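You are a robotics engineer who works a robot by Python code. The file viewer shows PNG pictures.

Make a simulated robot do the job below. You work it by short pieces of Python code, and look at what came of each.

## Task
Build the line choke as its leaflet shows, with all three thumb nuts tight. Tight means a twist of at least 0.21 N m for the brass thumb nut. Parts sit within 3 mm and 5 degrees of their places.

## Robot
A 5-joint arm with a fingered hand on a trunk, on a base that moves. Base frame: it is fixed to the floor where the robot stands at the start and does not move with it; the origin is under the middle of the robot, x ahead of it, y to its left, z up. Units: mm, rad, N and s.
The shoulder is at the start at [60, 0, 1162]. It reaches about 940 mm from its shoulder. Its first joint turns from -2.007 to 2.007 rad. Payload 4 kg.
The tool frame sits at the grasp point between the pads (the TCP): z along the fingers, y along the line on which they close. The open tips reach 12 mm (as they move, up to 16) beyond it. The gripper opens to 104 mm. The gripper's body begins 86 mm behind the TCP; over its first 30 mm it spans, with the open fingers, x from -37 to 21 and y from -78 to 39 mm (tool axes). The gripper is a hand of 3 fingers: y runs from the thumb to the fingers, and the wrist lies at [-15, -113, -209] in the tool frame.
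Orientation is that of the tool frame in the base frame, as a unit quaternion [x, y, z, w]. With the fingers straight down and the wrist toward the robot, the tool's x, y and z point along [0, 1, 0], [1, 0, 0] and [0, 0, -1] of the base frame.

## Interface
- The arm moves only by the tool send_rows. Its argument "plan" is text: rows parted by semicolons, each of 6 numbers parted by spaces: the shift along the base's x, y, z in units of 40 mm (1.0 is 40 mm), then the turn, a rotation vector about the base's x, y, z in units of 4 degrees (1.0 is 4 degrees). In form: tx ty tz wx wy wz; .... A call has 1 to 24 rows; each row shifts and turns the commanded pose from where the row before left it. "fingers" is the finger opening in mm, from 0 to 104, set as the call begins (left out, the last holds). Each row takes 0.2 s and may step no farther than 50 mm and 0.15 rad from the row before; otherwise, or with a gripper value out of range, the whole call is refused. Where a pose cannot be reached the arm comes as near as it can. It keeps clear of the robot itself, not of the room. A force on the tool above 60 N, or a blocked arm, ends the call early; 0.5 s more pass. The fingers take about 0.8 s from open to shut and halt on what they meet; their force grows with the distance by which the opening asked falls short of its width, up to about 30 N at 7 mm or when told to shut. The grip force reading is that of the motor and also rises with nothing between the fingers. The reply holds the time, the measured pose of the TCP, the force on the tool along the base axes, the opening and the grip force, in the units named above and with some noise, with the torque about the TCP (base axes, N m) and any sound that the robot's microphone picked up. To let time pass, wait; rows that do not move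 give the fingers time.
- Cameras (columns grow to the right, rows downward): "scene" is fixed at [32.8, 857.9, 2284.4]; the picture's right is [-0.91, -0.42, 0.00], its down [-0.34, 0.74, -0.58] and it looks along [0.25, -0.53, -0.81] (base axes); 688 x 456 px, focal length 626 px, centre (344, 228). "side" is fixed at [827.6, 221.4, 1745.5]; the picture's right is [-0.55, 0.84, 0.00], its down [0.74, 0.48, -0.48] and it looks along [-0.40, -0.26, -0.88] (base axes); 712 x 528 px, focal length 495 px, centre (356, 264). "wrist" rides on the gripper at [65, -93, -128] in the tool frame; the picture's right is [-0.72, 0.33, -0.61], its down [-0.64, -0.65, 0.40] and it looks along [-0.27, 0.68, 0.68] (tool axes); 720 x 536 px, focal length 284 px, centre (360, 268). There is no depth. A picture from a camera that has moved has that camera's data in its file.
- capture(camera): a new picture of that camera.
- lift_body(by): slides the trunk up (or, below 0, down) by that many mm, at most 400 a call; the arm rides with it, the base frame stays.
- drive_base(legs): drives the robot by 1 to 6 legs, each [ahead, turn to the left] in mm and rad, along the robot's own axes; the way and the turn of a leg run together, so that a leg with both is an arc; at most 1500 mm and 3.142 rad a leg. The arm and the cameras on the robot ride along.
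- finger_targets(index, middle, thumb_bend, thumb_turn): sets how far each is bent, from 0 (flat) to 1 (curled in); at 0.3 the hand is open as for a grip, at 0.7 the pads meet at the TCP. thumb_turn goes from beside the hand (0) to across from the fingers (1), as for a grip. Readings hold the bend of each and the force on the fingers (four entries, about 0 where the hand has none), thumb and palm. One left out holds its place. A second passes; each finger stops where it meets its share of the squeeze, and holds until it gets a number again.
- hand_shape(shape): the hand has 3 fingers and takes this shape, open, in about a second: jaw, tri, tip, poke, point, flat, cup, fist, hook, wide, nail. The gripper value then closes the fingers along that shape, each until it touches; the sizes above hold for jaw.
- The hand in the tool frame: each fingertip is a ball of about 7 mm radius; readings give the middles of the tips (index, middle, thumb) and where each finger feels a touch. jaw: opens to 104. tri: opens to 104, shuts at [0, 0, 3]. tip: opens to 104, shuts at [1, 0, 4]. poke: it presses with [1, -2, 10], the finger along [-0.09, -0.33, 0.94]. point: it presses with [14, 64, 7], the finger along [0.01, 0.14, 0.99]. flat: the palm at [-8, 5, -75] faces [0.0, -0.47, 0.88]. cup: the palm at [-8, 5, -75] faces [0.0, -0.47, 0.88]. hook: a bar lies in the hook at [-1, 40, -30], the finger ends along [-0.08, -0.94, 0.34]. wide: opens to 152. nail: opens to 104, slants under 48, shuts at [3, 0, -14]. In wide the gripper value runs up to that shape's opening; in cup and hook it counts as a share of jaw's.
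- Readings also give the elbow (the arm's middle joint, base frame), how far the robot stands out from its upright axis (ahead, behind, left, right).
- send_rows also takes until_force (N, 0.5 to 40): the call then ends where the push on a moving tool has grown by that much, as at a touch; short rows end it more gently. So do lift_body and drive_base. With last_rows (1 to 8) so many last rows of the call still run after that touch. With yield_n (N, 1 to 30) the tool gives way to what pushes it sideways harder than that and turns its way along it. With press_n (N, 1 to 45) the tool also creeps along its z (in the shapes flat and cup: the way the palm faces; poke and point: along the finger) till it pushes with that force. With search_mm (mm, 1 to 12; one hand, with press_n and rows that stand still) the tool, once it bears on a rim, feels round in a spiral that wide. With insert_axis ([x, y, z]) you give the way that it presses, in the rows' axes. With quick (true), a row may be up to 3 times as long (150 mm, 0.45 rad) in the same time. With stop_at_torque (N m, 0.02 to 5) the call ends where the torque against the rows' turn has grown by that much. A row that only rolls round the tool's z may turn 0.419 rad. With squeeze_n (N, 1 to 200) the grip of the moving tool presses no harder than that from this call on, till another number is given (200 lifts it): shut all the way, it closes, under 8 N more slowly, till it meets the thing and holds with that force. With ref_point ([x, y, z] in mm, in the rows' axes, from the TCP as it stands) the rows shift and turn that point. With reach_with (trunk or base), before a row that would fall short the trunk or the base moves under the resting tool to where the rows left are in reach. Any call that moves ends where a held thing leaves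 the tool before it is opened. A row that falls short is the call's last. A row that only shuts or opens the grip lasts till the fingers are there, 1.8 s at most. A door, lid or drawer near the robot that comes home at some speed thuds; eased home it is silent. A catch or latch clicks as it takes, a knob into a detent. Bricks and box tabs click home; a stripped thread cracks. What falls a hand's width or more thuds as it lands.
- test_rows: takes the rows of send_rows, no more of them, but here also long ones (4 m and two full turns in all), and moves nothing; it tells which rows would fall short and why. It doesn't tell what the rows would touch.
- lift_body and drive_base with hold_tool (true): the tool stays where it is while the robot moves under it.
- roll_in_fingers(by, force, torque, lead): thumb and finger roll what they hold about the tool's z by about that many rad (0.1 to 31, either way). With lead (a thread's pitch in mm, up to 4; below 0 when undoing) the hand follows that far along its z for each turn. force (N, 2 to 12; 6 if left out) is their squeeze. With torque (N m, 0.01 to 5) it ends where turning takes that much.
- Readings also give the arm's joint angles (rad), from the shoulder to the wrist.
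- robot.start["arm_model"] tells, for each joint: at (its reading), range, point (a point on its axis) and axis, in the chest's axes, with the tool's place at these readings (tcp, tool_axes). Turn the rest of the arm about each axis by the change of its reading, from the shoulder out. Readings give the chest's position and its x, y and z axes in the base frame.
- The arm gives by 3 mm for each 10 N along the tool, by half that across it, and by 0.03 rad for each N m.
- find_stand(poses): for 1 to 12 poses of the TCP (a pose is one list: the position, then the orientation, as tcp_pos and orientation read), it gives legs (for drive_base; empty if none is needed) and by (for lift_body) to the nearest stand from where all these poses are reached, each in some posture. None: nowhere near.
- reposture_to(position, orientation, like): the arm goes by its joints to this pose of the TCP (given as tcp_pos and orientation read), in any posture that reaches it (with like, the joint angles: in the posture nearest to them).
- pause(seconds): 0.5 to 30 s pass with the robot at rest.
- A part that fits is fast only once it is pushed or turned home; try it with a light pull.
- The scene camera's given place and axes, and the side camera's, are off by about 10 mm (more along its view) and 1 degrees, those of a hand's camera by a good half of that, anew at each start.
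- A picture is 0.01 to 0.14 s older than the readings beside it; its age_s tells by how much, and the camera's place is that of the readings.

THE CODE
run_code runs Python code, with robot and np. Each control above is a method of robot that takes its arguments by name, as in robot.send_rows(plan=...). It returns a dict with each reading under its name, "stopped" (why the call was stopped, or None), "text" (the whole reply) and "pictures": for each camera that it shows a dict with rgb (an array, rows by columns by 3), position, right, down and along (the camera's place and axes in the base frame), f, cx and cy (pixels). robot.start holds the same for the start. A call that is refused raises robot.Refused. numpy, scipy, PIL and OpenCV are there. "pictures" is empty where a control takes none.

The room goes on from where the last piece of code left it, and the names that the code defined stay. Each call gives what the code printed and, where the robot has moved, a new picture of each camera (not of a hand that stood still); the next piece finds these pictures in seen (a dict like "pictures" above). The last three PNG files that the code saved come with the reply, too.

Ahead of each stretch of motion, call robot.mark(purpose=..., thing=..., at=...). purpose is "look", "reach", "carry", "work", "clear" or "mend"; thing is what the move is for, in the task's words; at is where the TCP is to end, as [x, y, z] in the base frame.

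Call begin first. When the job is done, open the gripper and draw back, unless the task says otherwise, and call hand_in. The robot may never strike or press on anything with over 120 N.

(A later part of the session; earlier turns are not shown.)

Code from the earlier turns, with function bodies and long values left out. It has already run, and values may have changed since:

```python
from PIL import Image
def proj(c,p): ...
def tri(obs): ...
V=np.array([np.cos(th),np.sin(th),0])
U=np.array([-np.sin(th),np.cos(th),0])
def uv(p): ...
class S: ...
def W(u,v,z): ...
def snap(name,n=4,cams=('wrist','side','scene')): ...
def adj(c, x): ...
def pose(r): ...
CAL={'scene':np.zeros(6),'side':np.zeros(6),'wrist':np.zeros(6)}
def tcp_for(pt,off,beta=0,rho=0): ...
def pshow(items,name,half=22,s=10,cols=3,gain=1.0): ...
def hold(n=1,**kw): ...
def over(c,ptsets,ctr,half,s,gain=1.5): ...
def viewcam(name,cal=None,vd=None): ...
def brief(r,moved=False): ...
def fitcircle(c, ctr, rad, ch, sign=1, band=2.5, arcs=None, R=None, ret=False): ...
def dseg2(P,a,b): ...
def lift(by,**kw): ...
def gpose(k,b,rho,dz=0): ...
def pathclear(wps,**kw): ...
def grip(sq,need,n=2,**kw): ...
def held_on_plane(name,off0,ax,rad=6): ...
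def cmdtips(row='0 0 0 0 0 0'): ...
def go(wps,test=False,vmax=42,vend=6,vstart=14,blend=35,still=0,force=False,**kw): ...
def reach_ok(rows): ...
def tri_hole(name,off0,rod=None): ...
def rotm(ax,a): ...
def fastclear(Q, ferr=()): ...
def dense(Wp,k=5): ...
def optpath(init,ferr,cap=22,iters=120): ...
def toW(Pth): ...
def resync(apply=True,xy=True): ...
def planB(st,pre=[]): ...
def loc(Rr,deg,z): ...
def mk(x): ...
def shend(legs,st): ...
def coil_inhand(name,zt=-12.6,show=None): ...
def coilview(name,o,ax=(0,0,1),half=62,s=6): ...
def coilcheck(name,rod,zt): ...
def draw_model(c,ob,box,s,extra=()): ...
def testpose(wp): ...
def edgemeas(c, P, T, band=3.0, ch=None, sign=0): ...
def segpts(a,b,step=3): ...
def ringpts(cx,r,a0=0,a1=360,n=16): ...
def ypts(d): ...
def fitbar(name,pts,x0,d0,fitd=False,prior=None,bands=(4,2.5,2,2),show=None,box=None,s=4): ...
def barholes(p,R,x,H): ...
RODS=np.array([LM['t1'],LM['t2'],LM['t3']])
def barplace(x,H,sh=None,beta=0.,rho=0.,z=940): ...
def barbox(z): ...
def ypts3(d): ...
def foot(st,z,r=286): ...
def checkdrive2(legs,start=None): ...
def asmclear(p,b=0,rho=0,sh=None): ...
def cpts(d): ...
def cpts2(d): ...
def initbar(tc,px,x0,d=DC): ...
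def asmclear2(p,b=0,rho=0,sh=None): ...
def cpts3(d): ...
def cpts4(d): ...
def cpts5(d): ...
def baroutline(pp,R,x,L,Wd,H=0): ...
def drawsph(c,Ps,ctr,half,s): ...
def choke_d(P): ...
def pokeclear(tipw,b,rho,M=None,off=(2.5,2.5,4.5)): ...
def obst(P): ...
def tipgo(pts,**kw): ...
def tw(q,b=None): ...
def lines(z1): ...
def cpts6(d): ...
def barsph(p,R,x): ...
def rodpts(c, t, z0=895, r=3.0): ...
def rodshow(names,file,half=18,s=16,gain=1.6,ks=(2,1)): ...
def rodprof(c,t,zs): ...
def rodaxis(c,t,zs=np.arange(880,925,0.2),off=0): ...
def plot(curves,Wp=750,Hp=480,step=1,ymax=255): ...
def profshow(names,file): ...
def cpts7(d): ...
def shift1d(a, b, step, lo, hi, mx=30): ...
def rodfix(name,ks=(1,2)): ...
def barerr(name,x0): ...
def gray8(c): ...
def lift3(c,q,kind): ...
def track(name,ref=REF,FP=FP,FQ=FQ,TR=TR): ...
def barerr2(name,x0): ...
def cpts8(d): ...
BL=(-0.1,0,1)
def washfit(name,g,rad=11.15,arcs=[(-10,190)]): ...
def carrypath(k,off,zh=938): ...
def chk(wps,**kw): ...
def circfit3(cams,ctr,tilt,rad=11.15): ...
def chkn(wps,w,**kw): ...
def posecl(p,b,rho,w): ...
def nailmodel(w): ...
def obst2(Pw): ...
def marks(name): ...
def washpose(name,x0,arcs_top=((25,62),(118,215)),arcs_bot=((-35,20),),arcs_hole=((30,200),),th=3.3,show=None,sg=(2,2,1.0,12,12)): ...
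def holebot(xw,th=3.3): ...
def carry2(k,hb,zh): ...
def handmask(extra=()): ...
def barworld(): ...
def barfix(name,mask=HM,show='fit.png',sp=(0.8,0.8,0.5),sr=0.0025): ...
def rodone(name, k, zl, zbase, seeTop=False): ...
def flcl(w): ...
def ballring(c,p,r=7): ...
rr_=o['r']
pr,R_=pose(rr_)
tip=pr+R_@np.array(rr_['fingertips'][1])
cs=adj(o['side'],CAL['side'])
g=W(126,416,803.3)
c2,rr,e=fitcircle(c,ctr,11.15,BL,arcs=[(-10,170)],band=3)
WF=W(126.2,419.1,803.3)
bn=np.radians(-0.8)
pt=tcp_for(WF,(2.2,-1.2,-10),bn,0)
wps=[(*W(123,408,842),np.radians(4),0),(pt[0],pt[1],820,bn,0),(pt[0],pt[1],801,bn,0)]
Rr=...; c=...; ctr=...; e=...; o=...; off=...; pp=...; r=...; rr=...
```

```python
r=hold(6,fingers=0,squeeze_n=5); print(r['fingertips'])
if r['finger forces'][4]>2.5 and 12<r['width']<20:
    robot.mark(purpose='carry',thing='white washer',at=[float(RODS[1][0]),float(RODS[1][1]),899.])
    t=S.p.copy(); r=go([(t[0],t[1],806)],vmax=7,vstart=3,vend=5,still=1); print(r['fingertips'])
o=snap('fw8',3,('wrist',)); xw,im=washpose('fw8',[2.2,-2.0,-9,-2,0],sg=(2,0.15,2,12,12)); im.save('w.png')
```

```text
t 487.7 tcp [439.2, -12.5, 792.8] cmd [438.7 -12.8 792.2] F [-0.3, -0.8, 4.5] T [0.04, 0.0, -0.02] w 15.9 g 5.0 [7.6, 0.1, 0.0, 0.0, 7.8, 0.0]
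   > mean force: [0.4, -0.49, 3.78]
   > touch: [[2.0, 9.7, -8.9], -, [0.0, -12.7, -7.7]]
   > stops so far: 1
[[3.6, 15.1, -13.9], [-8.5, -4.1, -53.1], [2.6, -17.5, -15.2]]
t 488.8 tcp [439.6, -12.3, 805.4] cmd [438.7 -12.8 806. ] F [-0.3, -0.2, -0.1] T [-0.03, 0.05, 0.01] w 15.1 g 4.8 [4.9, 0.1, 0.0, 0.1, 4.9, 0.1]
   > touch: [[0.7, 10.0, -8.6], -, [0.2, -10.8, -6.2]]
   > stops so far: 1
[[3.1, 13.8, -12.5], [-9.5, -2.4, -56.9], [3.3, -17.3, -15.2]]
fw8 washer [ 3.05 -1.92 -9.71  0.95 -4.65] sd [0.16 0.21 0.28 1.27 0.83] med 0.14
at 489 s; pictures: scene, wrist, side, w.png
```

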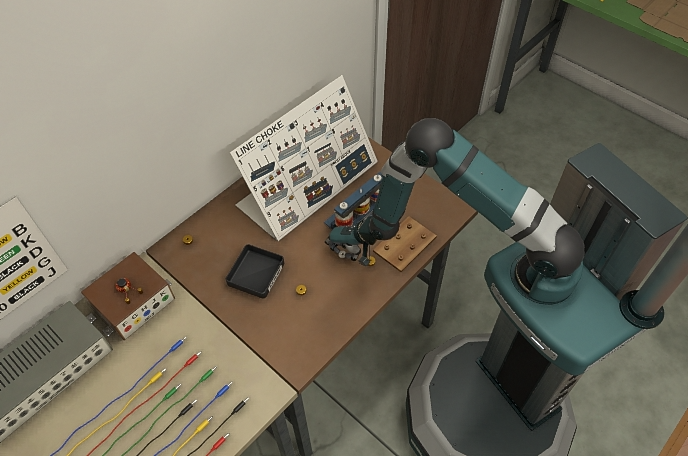

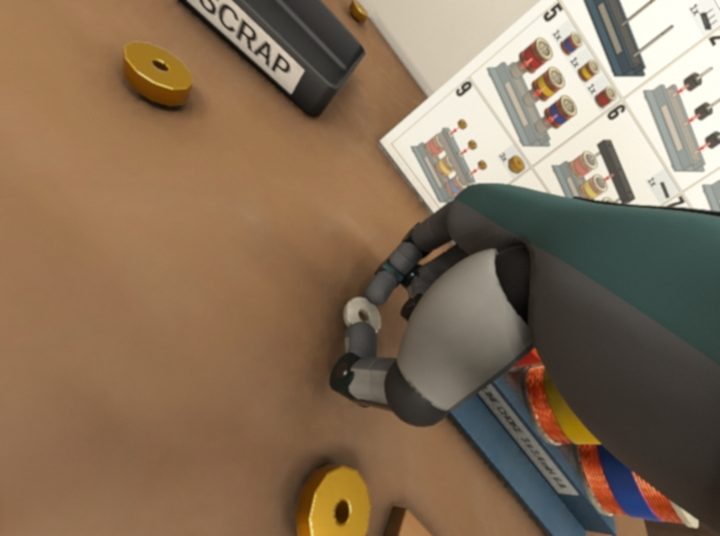

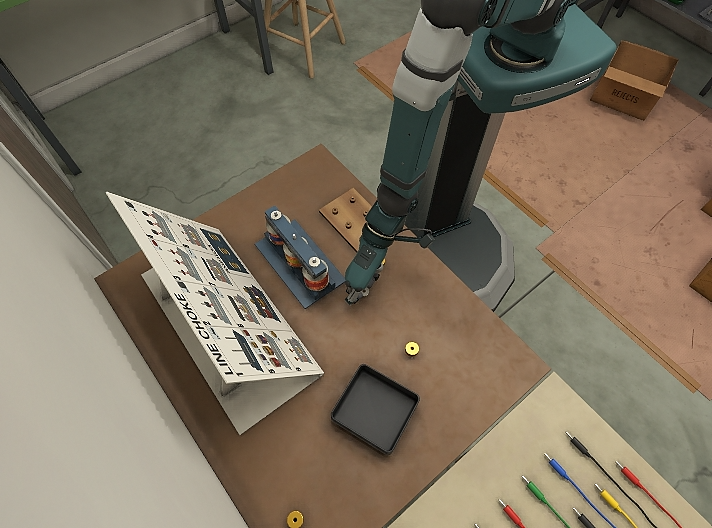

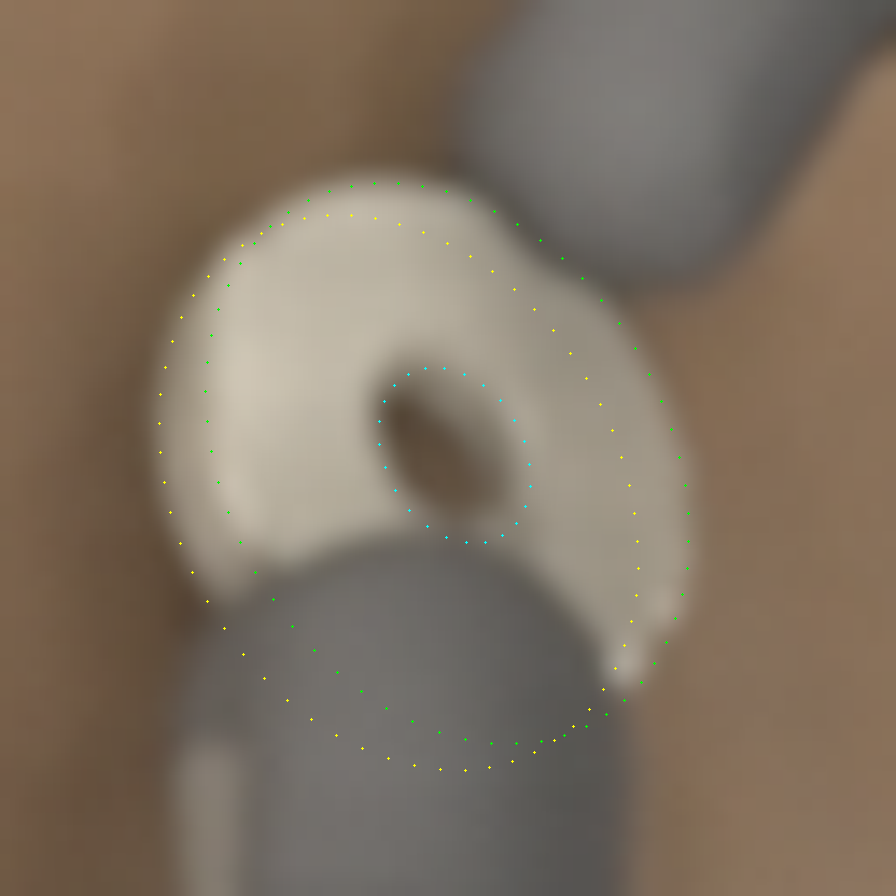

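```python
xw,im=washpose('fw8',[2.7,-1.4,-9.1,0,-4],sg=(2,0.1,2,12,12)); hb=holebot(xw)
pt=tcp_for(np.r_[RODS[1][:2],926],np.r_[hb[:2],0]); s0=S.p.copy()
wps=[(*W(118,421,885),0,0),(*W(55,440,930),0,0),(pt[0],pt[1],926,0,0)]
if chkn(wps,16,blend=45)>5 and go(wps,test=True):
    r=go(wps,vmax=30,vstart=8,vend=4,blend=45,still=1); print(r['fingertips'])
o=snap('fwp',4,('wrist','side'))
if not r['stopped']:
    T=rodone('fwp',2,np.arange(901,909,0.5),902.6); c,pp,Rr=viewcam('fwp')
    xw,im=washpose('fwp',xw,sg=(2,0.1,2,12,12)); hb=holebot(xw); e=uv(pp+Rr@hb)-uv(T); print('hole-rod',e.round(2),uv(pp))
    M=Image.new('RGB',(1832,936)); M.paste(over(c,[rodpts(c,T+[0,0,1],903)],T,36,13,1.4),(0,0)); M.paste(im,(936,0)); M.save('w.png')
```

```text
fw8 washer [ 2.85 -1.36 -9.15  1.65 -5.81] sd [0.12 0.13 0.2  1.22 0.8 ] med 0.13
[((18.6, 926), 'idx-rod'), ((19.2, 926), 'th-rod'), ((23.2, 914), 'idx-yoke'), ((28.1, 818), 'palm-yoke'), ((29.5, 926), 'th-yoke')]
9 rows ok
t 491.5 tcp [454.4, -172.2, 926.0] cmd [ 453.5 -171.8  926. ] F [0.2, -0.8, -0.6] T [0.06, 0.02, -0.03] w 15.1 g 4.7 [4.9, 0.0, 0.0, 0.0, 4.7, 0.0]
   > touch: [[0.4, 9.0, -8.3], -, [-0.6, -11.2, -6.8]]
   > stops so far: 1
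[[3.1, 13.8, -12.5], [-9.5, -2.4, -56.9], [3.3, -17.3, -15.2]]
rod 2 shift [-0.39  0.57  0.  ] corr 0.999 1.0
fwp washer [ 2.39 -1.36 -7.8  -8.55 -2.85] sd [0.11 0.1  0.22 1.9  0.93] med 0.23
hole-rod [ 0.15  1.08 16.51] [-22.35 484.98 926.85]
at 492 s; pictures: scene, wrist, side, w.png
```

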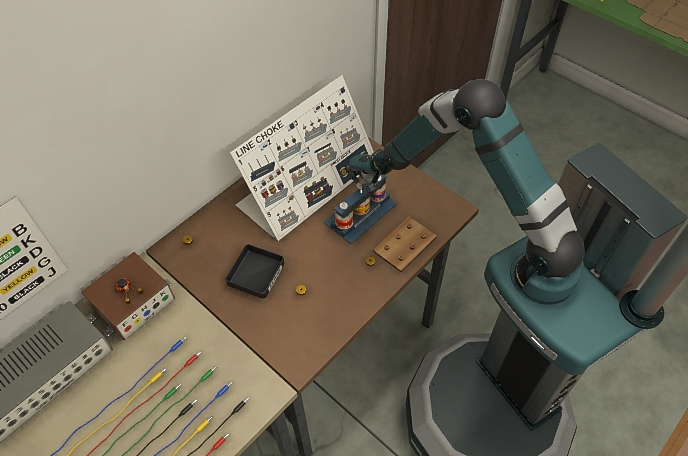

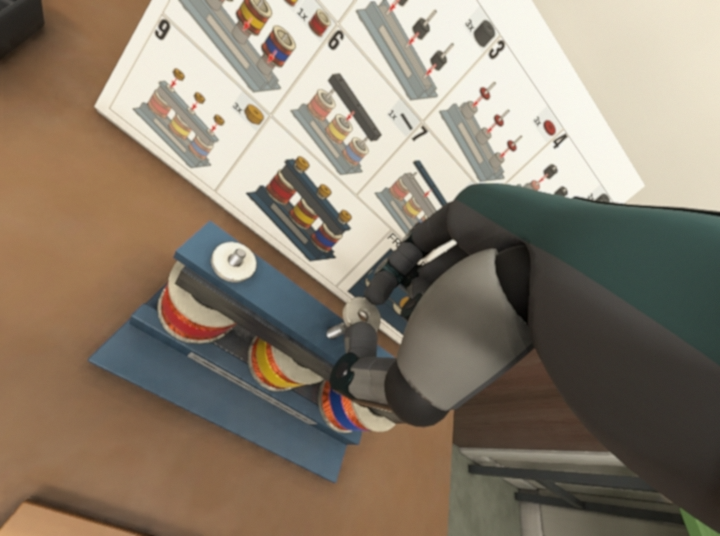

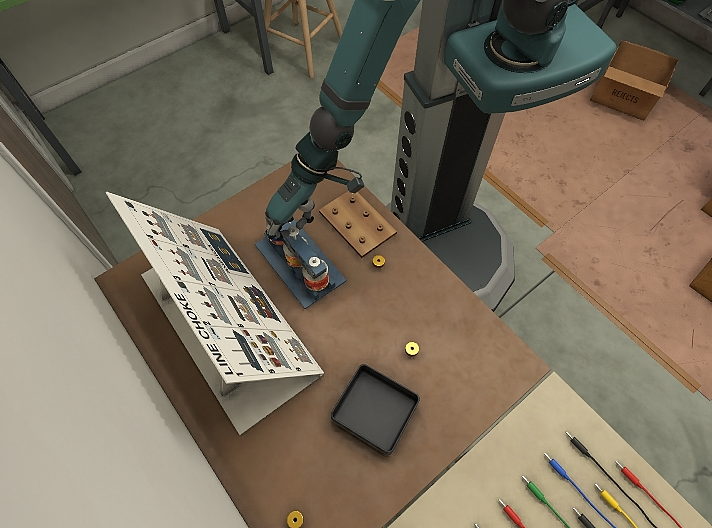

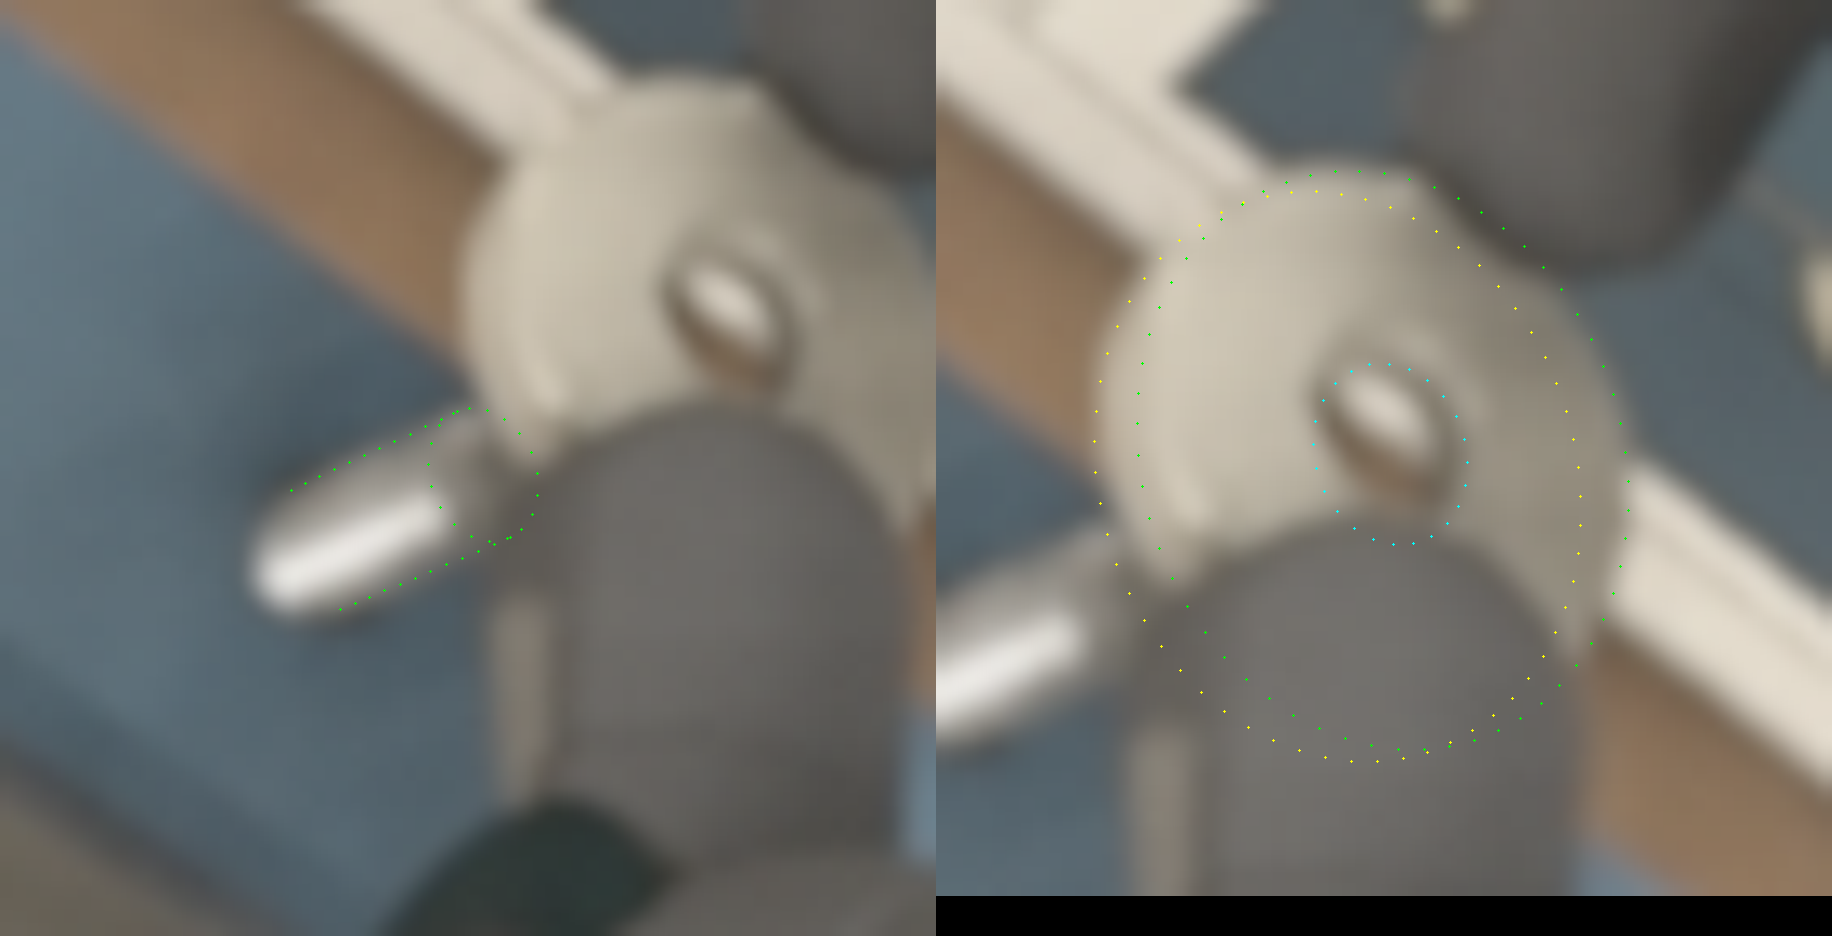

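```python
xw8,_=washpose('fw8',[2.7,-1.4,-9.1,0,-4],sg=(2,0.1,2,12,12))
xw,im=washpose('fwp',xw8,arcs_hole=((200,201),),sg=(1,0.1,1,3,3)); hb=0.5*(holebot(xw)+holebot(xw8)); print(holebot(xw),holebot(xw8))
e=uv(pp+Rr@hb)-uv(T); print('hole-rod',e.round(2))
t=S.p-e[0]*U-e[1]*V
r=go([(t[0],t[1],919),(t[0],t[1],913.6)],vmax=5,vstart=4,vend=2,blend=3,still=1)
o=snap('fwq',3,('wrist',)); T=rodone('fwq',2,np.arange(900,902.6,0.5),902.6); c,pp,Rr=viewcam('fwq')
xq,im=washpose('fwq',xw8,arcs_hole=((200,201),),sg=(1,0.1,1,3,3)); hb=0.5*(holebot(xq)+holebot(xw8)); e=uv(pp+Rr@hb)-uv(T); print('hole-rod',e.round(2),uv(pp))
M=Image.new('RGB',(1832,936)); M.paste(over(c,[rodpts(c,T+[0,0,1],903)],T,36,13,1.4),(0,0)); M.paste(im,(936,0)); M.save('w.png')
if np.hypot(*e[:2])<0.6:
    t=S.p-0.6*(e[0]*U+e[1]*V)
    r=go([(t[0],t[1],912.6),(t[0],t[1],899)],vmax=2.4,vstart=1.5,vend=2,blend=0.5); print(r['fingertips'])
    o=snap('fws',2,('wrist',))
    Image.fromarray(np.clip(o['wrist']['rgb']*1.15,0,255).astype(np.uint8)).crop((300,260,420,380)).resize((960,960),Image.BICUBIC).save('w2.png')
```

```text
fw8 washer [ 2.85 -1.36 -9.15  1.65 -5.81] sd [0.12 0.13 0.2  1.22 0.8 ] med 0.13
fwp washer [ 2.68 -1.34 -8.38 -3.81 -3.69] sd [0.15 0.1  0.23 1.87 1.01] med 0.18
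[ 2.52 -1.18 -5.91] [ 2.6  -1.43 -6.69]
hole-rod [ 0.46  0.79 17.45]
t 492.8 tcp [451.9, -172.3, 915.5] cmd [ 452.6 -172.   913.6] F [0.3, 0.4, 0.1] T [0.0, 0.01, -0.01] w 15.1 g 4.7 [5.0, 0.0, 0.0, 0.0, 4.7, 0.0]
   > touch: [[-0.7, 10.4, -8.0], -, [0.2, -11.5, -7.2]]
   > stops so far: 1
rod 2 shift [ 0.3 -0.3  0. ] corr 0.993 0.999
fwq washer [ 3.14 -1.35 -8.84  1.66 -6.22] sd [0.12 0.1  0.2  1.46 0.93] med 0.1
hole-rod [-1.28 -0.29  5.01] [-23.6  483.12 914.17]
at 493 s; pictures: scene, wrist, side, w.png
```

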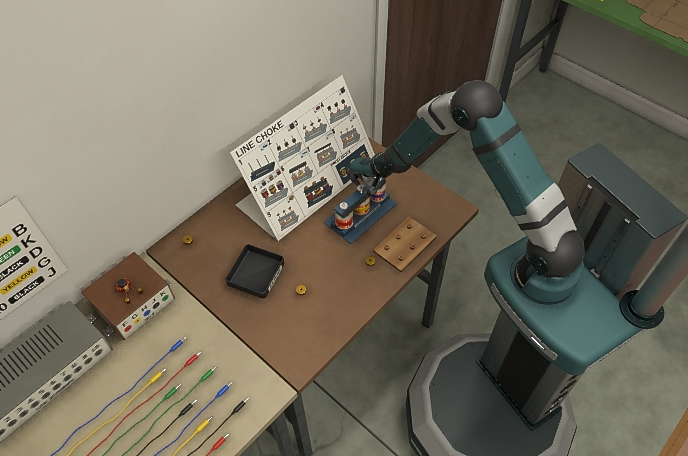

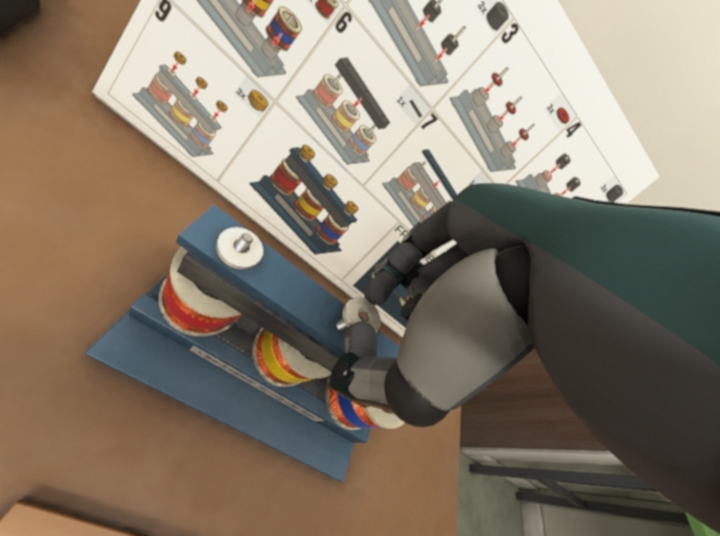

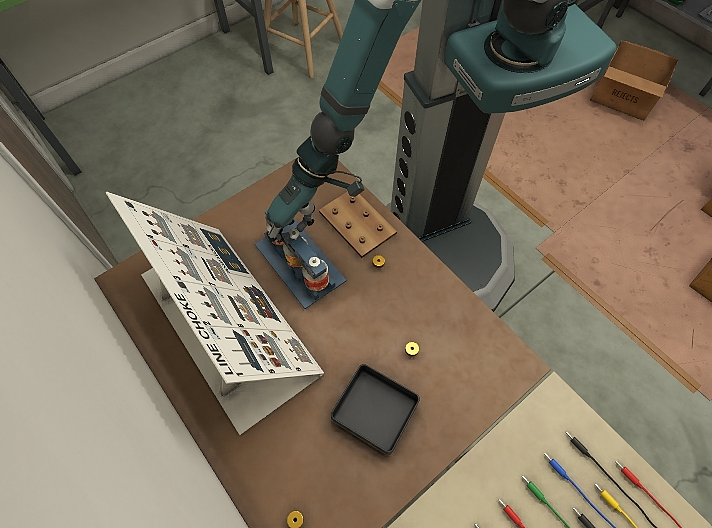

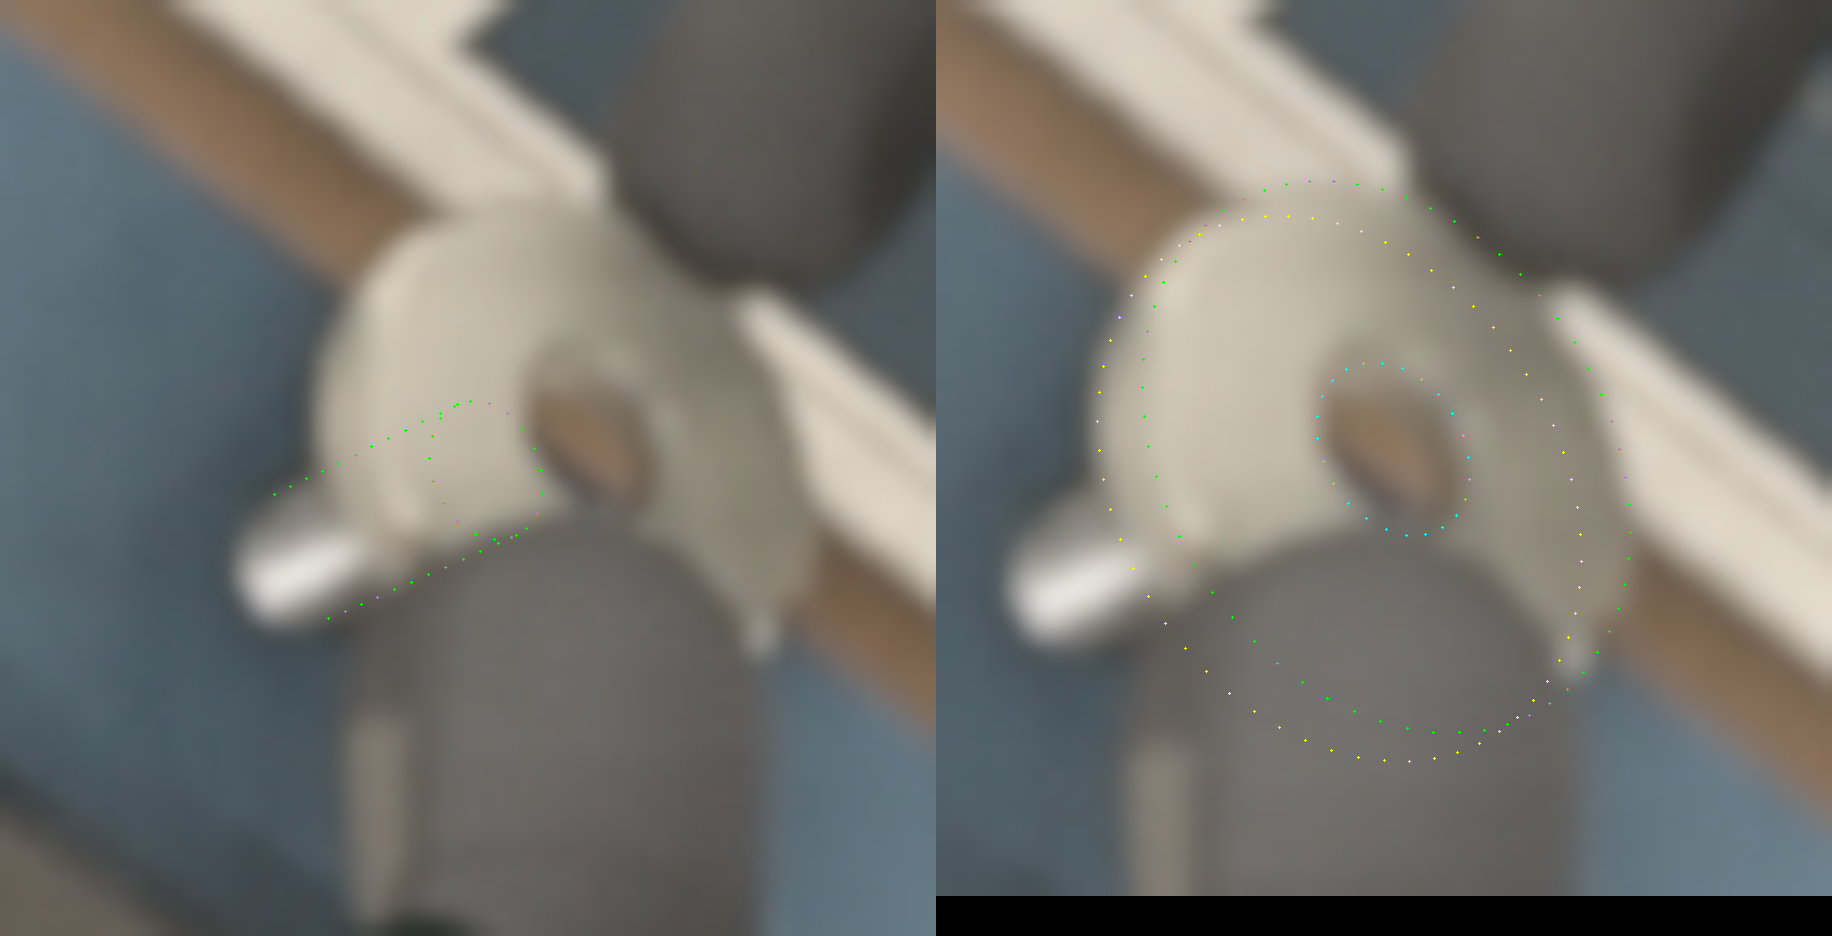

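```python
t=S.p+1.35*U+0.3*V
r=go([(t[0],t[1],S.p[2]-0.6)],vmax=2,vstart=2,vend=2,still=1)
o=snap('fwr',3,('wrist',)); T=rodone('fwr',2,np.arange(900,902.6,0.5),902.6); c,pp,Rr=viewcam('fwr')
xq,im=washpose('fwr',xw8,arcs_hole=((200,201),),sg=(1,0.1,1,3,3)); hb=0.5*(holebot(xq)+holebot(xw8)); e=uv(pp+Rr@hb)-uv(T); print('hole-rod',e.round(2),uv(pp))
if np.hypot(*e[:2])<0.7:
    t=S.p-0.6*(e[0]*U+e[1]*V)
    r=go([(t[0],t[1],912.2),(t[0],t[1],899)],vmax=2.4,vstart=1.5,vend=2,blend=0.5); print(r['fingertips'])
    o=snap('fws',2,('wrist',))
Image.fromarray(np.clip(o['wrist']['rgb']*1.15,0,255).astype(np.uint8)).crop((300,260,420,380)).resize((960,960),Image.BICUBIC).save('w2.png')
```

```text
t 493.3 tcp [452.5, -170.5, 914.0] cmd [ 453.3 -170.8  913. ] F [0.1, 0.5, -0.5] T [-0.01, 0.02, 0.0] w 15.1 g 5.1 [4.9, 0.0, 0.0, 0.1, 4.7, 0.1]
   > touch: [[0.4, 9.7, -8.0], -, [-0.2, -10.5, -6.5]]
   > stops so far: 1
rod 2 shift [ 0.69 -0.49  0.  ] corr 0.988 0.998
fwr washer [ 3.09 -1.34 -8.78  1.41 -6.24] sd [0.14 0.1  0.21 1.55 0.95] med 0.11
hole-rod [ 0.1  -0.05  4.69] [-21.79 483.17 913.88]
t 494.8 tcp [454.1, -171.6, 904.0] cmd [ 453.3 -170.9  904. ] F [1.4, -0.8, -0.2] T [-0.02, 0.0, -0.02] w 5.4 g 5.3 [0.1, 0.0, 0.0, 0.0, 0.0, 0.0]
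   > stops so far: 1
   > stopped in row 6: the held thing left the tool; the commanded pose is now the measured one
[[4.0, 7.2, -14.6], [-9.5, -2.4, -56.9], [2.7, -11.1, -15.7]]
at 495 s; pictures: scene, wrist, side, w2.png
```

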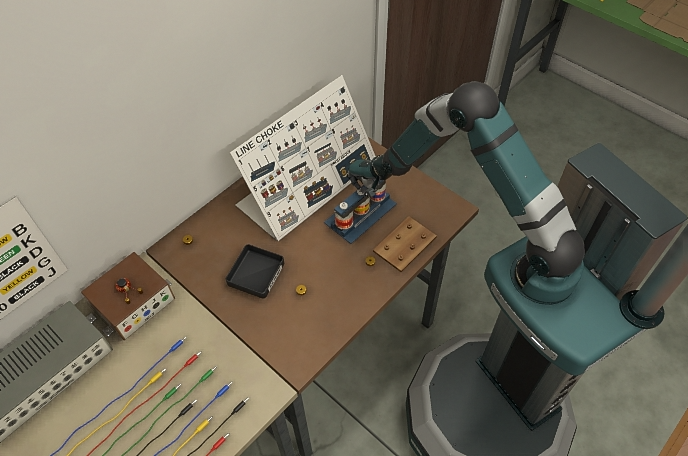

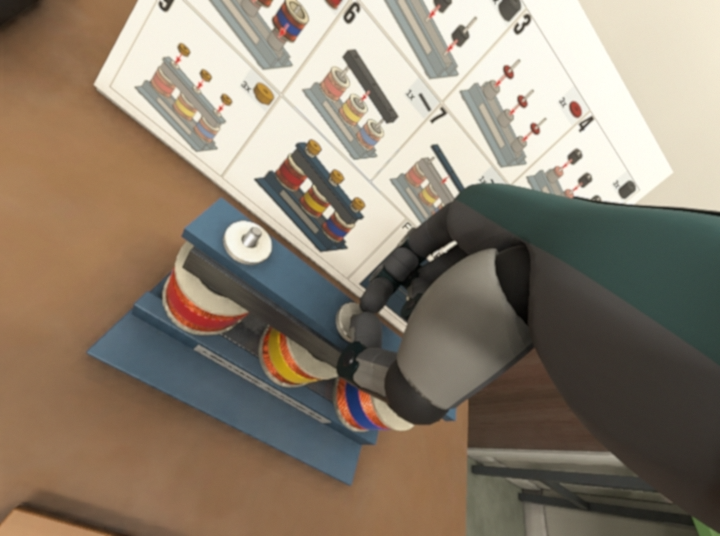

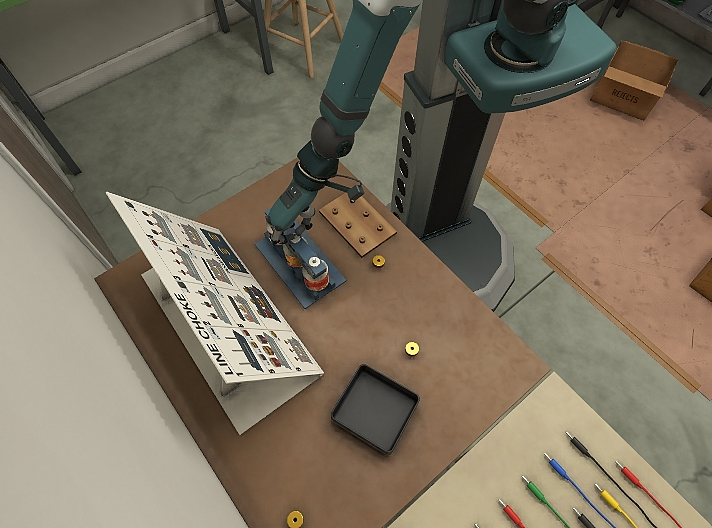

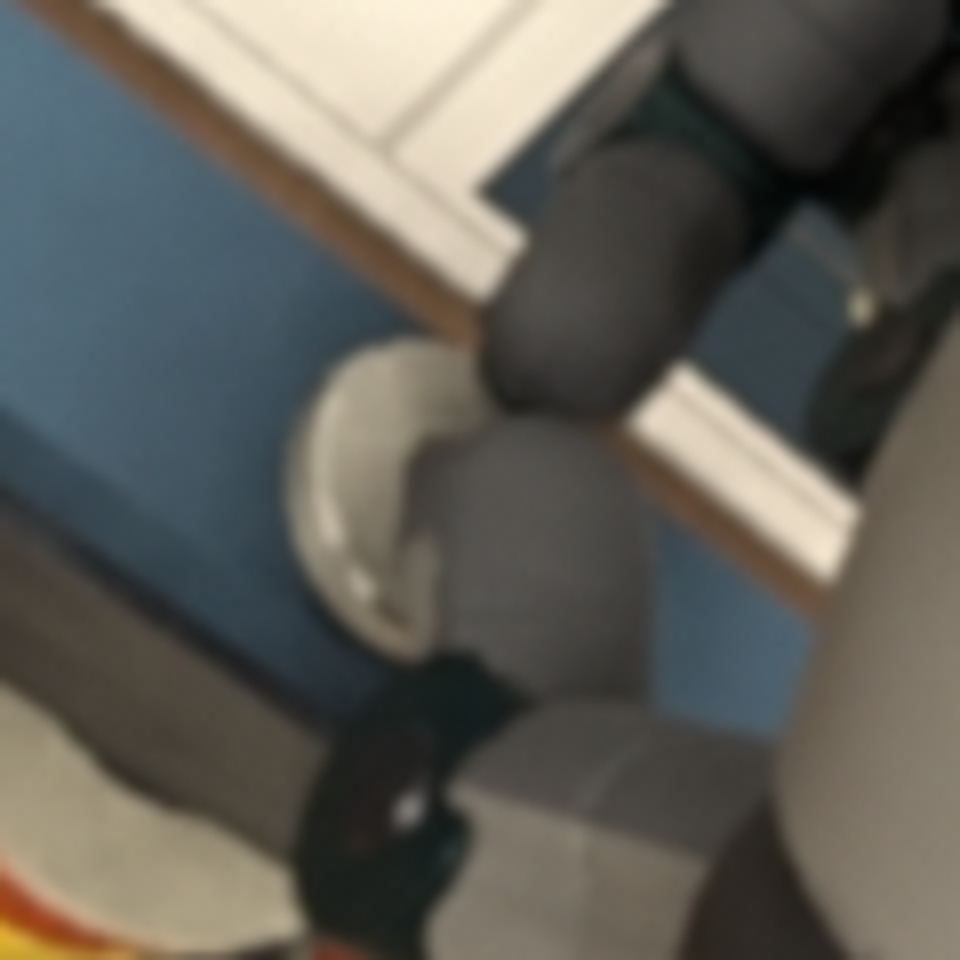

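```python
resync()
N1=W(90.3,348.8,814); pt=tcp_for(N1,(0.5,-0.5,0)); s0=S.p.copy()
robot.mark(purpose='clear',thing='white washer',at=[float(s0[0]),float(s0[1]),926.])
r=hold(1,fingers=22)
wps=[(s0[0],s0[1],928,0,0),(*W(55,395,922),0,0),(pt[0],pt[1],870,0,0),(pt[0],pt[1],845,0,0)]
m=chkn(wps,22,blend=28)
robot.mark(purpose='reach',thing='brass thumb nut',at=[float(pt[0]),float(pt[1]),813.])
if go(wps,test=True):
    r=go(wps,blend=28,vstart=9)
    r=robot.hand_shape(shape='tip'); brief(r); print(r['fingertips'])
o=snap('n1h',4,('wrist','side')); c,pp,Rr=viewcam('n1h')
pshow([(c,N1,[3,14],'wrist'),(viewcam('wf2')[0],N1,[3,14],'wf2'),(viewcam('fw8')[0],W(286,426,814),[3,14],'n2')],'w.png',half=28,s=11,gain=1.2)
```

```text
cmd offset [0.33 0.28 1.93]
t 495.6 tcp [454.2, -171.6, 904.0] cmd [ 453.6 -170.6  905.9] F [-0.4, 0.2, 0.4] T [0.03, 0.01, 0.0] w 21.9 g 0.0 [0.0, 0.1, 0.0, 0.0, 0.0, 0.1]
   > mean force: [0.2, -0.14, 0.12]
   > stops so far: 1
[((9.4, 910), 'th-rod'), ((10.5, 910), 'idx-rod'), ((12.9, 910), 'idx-yoke'), ((13.4, 910), 'th-yoke'), ((23.2, 910), 'mid-rod')]
9 rows ok
t 497.9 tcp [358.9, -22.5, 844.1] cmd [360.  -23.1 845. ] F [0.1, 0.5, -0.5] T [-0.01, 0.0, -0.02] w 21.9 g 0.0 [0.1, 0.1, 0.0, 0.0, 0.0, 0.0]
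   > stops so far: 1
t 498.8 tcp [358.8, -22.7, 844.1] cmd [360.  -23.1 845. ] F [-0.3, -0.8, 0.6] T [0.0, 0.01, 0.0] w 98.6 g 0.1 [0.0, 0.0, 0.1, 0.0, 0.0, 0.0]
   > stops so far: 1
[[-0.1, 58.6, 3.4], [-8.5, -4.9, -47.3], [1.0, -58.0, 2.0]]
at 499 s; pictures: scene, wrist, side, w.png
```

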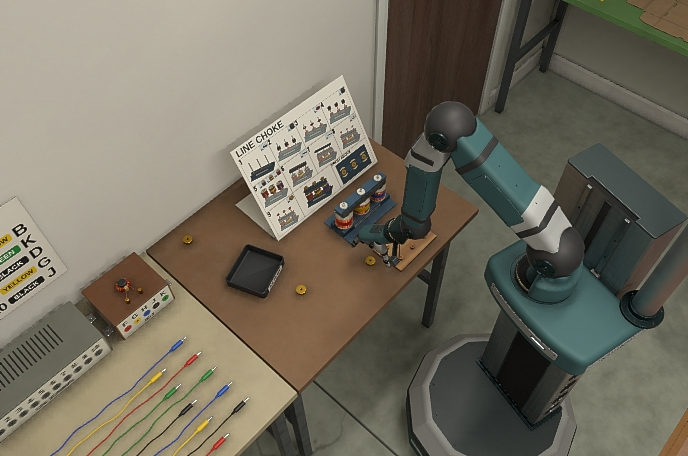

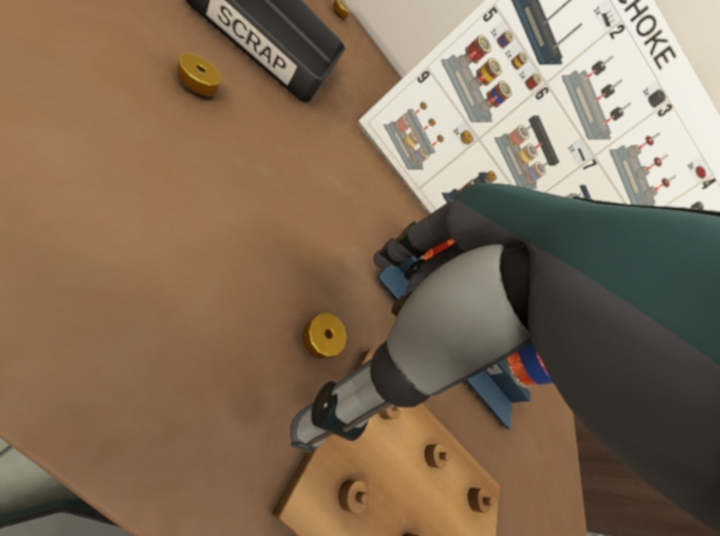

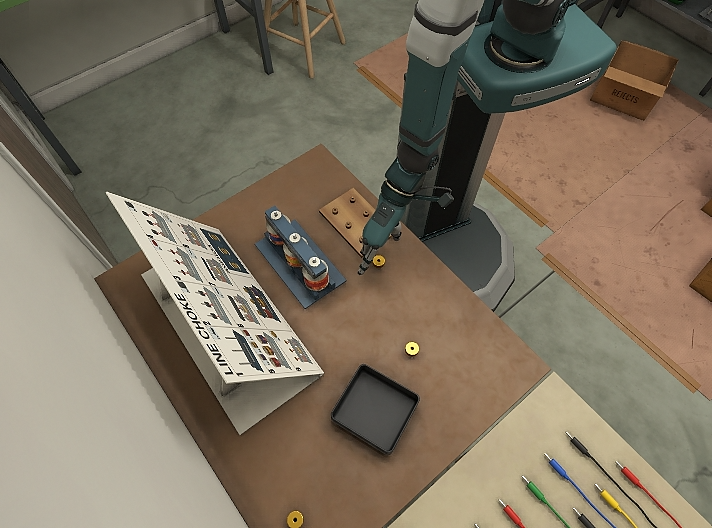

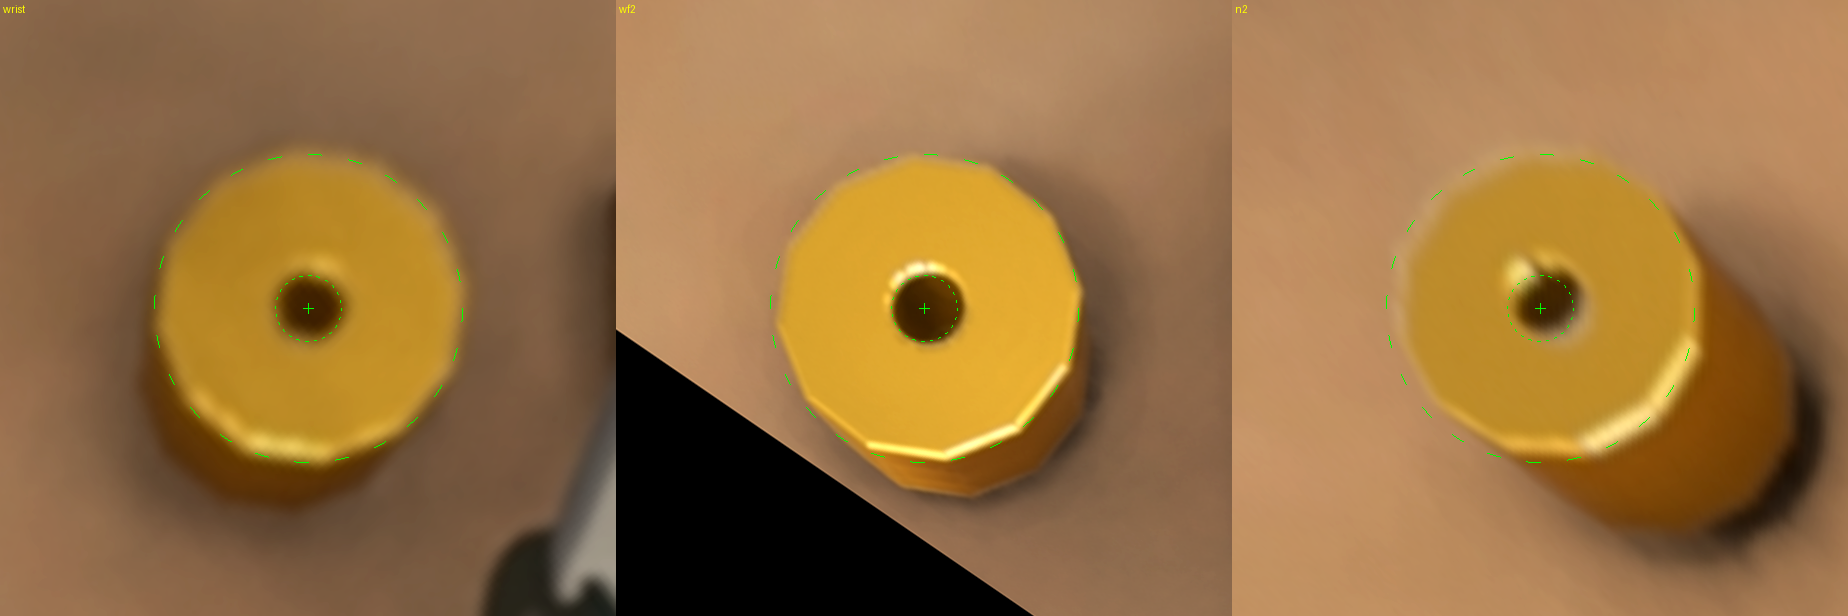

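```python
obs=[]
for n in ('n1h','wf2','w3h','w2t','nb0','fw8','w3t','fw1'):
    c=viewcam(n)[0]; ctr,rr,e=fitcircle(c,N1,3.15,(0.5,0.5,0),sign=-1,band=1.5); obs.append((c,*proj(c,ctr)))
p,res=tri(obs); print(uv(p),np.round(res,1).tolist())
def poly(ctr,r,ph): 
    a=np.radians(ph+np.arange(13)*30.); C=ctr+r*(np.cos(a)[:,None]*(-U)+np.sin(a)[:,None]*V)
    return np.vstack([np.linspace(C[i],C[i+1],5)[:-1] for i in range(12)])
ims=[]
for n,g in (('wf2',p),('w3t',p),('w1t',p),('fw8',W(286,426,p[2])),('fw7',W(286,426,p[2])),('gn',W(286,426,p[2]))):
    c=viewcam(n)[0]; ctr,rr,e=fitcircle(c,g,3.15,(0.5,0.5,0),sign=-1,band=1.5) if n!='w1t' else (g,0,0)
    half=80 if n=='wf2' else 48
    ims.append(over(c,[poly(ctr,14,5),poly(ctr-[0,0,10],14,5),poly(np.r_[ctr[:2],800],14,5)],ctr-[0,0,5],half,320/half,1.5))
M=Image.new('RGB',(1920,1280)); [M.paste(im,((i%3)*640,(i//3)*640)) for i,im in enumerate(ims)]; M.save('w.png')
```

```text
[ 90.01 348.75 813.91] [[-0.1, 0.3], [-0.7, -0.2], [0.1, -0.7], [-1.1, -0.2], [-0.3, 0.9], [-0.6, -2.8], [0.7, 1.3], [0.7, -0.2]]
at 499 s; pictures: w.png
```

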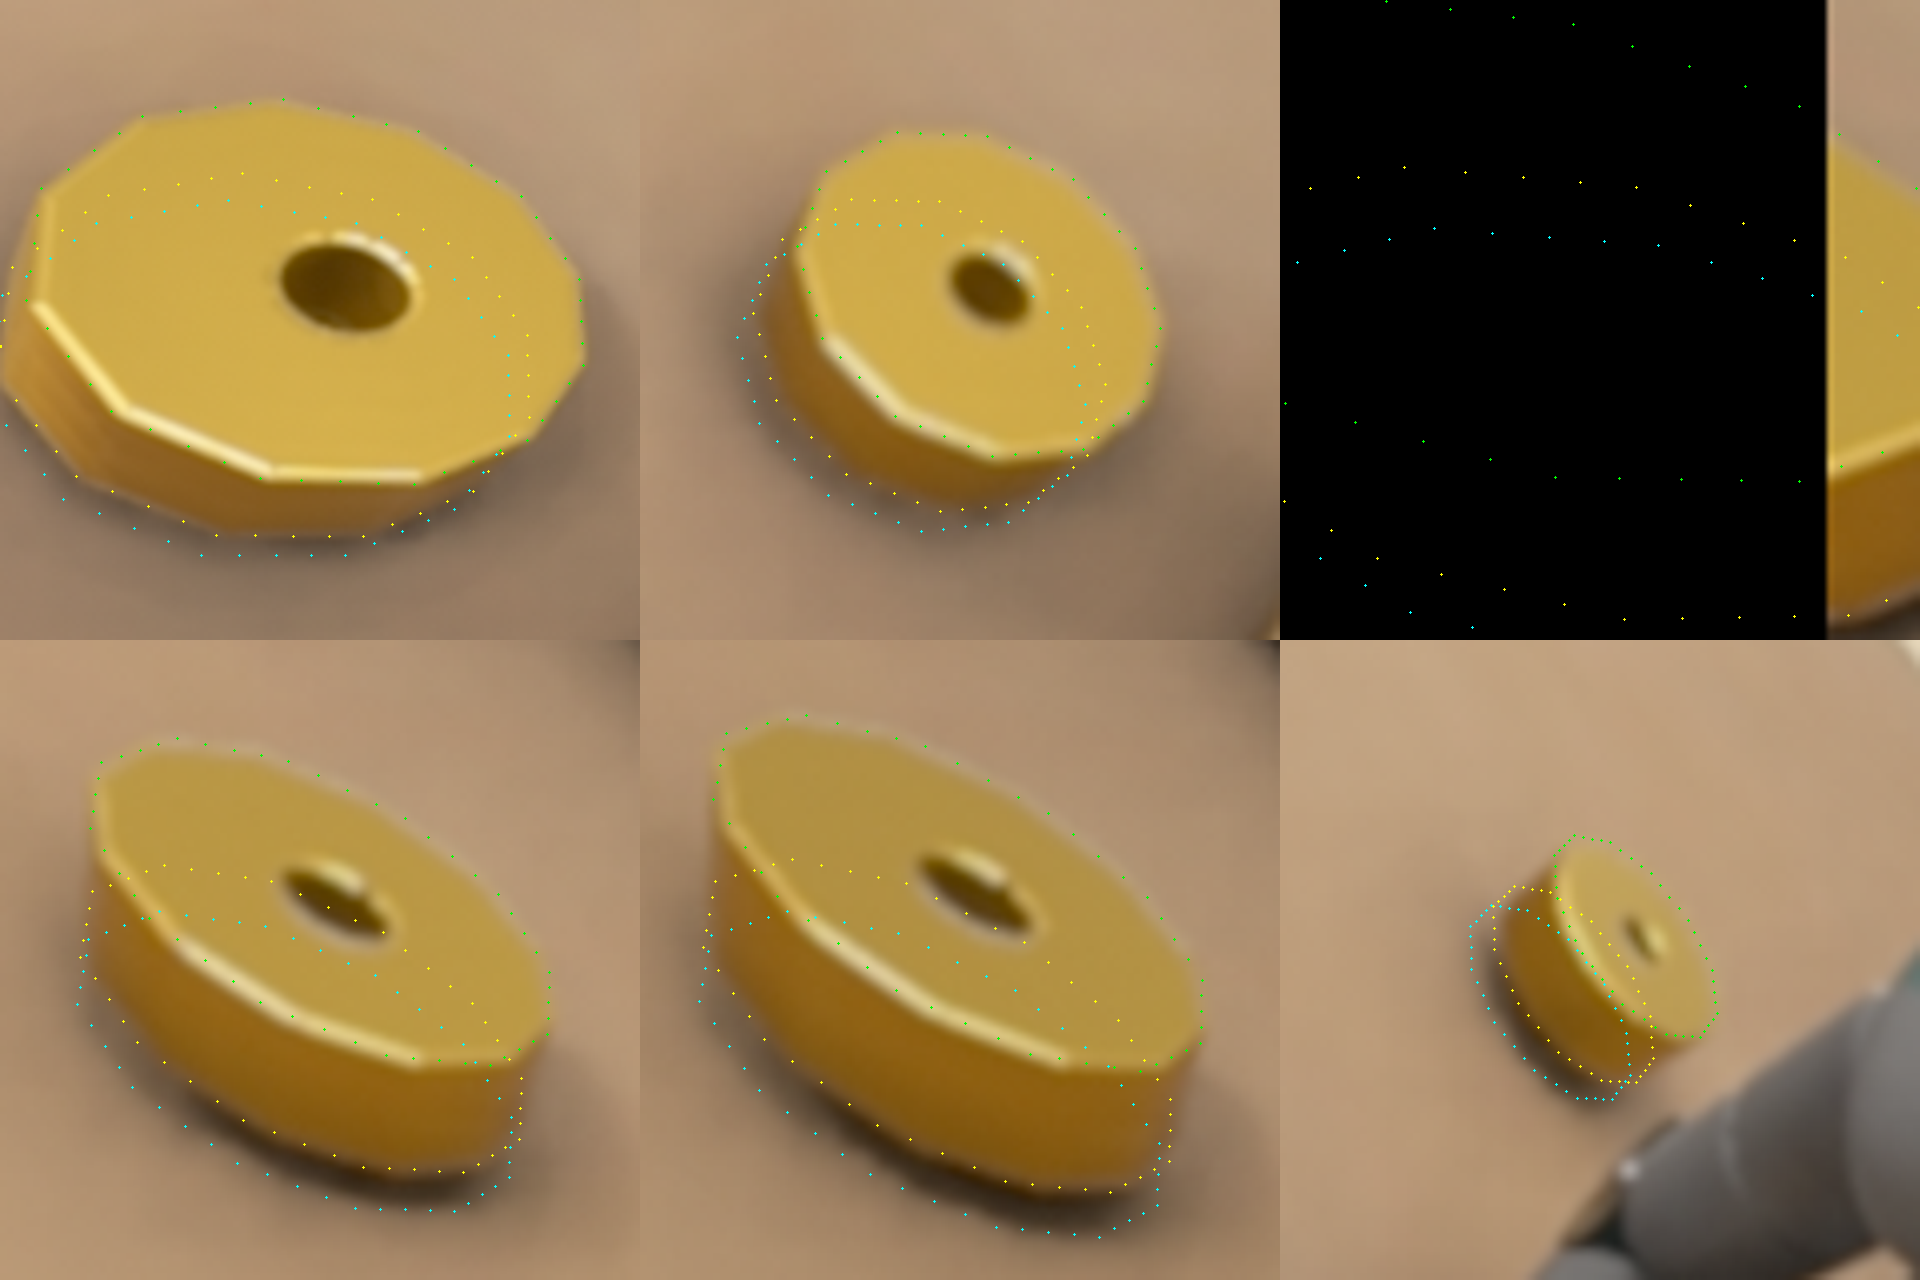

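```python
def nutfit(name,g):
    c,pp,Rr=viewcam(name); ctr,rr,e=fitcircle(c,g,3.15,(0.5,0.5,0),sign=-1,band=1.5); c2,r2,e2=fitcircle(c,ctr,13.75,(0.3,0.5,-0.8),arcs=[(-10,170)],band=2)
    off=Rr.T@((ctr+c2)/2-pp); print(name,'hole',uv(ctr).round(2),round(rr,2),'rim',uv(c2).round(2),round(r2,2),round(e2,2),'tool',off.round(2),'pp',uv(pp).round(2)); return off
OFFT=np.array([0.7,-0.5])
off=nutfit('n1h',N1); t=S.p+S.R@np.r_[off[:2]-OFFT,0]
r=go([(t[0],t[1],830),(t[0],t[1],813.0)],vmax=8,vstart=4,vend=2.5,blend=5,fingers=40,squeeze_n=7,still=1); print(r['fingertips'])
o=snap('n1t',3,('wrist',)); off=nutfit('n1t',N1)
Image.fromarray(np.clip(o['wrist']['rgb']*1.15,0,255).astype(np.uint8)).crop((280,250,440,410)).resize((960,960),Image.BICUBIC).save('w2.png')
```

```text
n1h hole [ 90.1 348.9 814. ] 2.88 rim [ 90.11 348.74 814.  ] 13.72 0.07 tool [ 0.5   0.53 31.  ] pp [ 89.54 348.32 845.  ]
t 500.6 tcp [360.2, -24.1, 811.9] cmd [361.  -23.5 813. ] F [-0.4, 0.0, 0.2] T [0.01, -0.01, -0.02] w 40.0 g 0.0 [0.0, 0.0, 0.0, 0.0, 0.1, 0.1]
   > stops so far: 1
[[0.0, 27.1, 4.8], [-9.3, -4.1, -47.0], [0.0, -28.5, 3.1]]
n1t hole [ 90.07 348.32 814.  ] 2.92 rim [ 90.25 347.88 814.  ] 13.63 0.14 tool [ 1.31 -1.81 -1.21] pp [ 89.15 350.09 812.79]
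at 501 s; pictures: scene, wrist, side, w2.png
```

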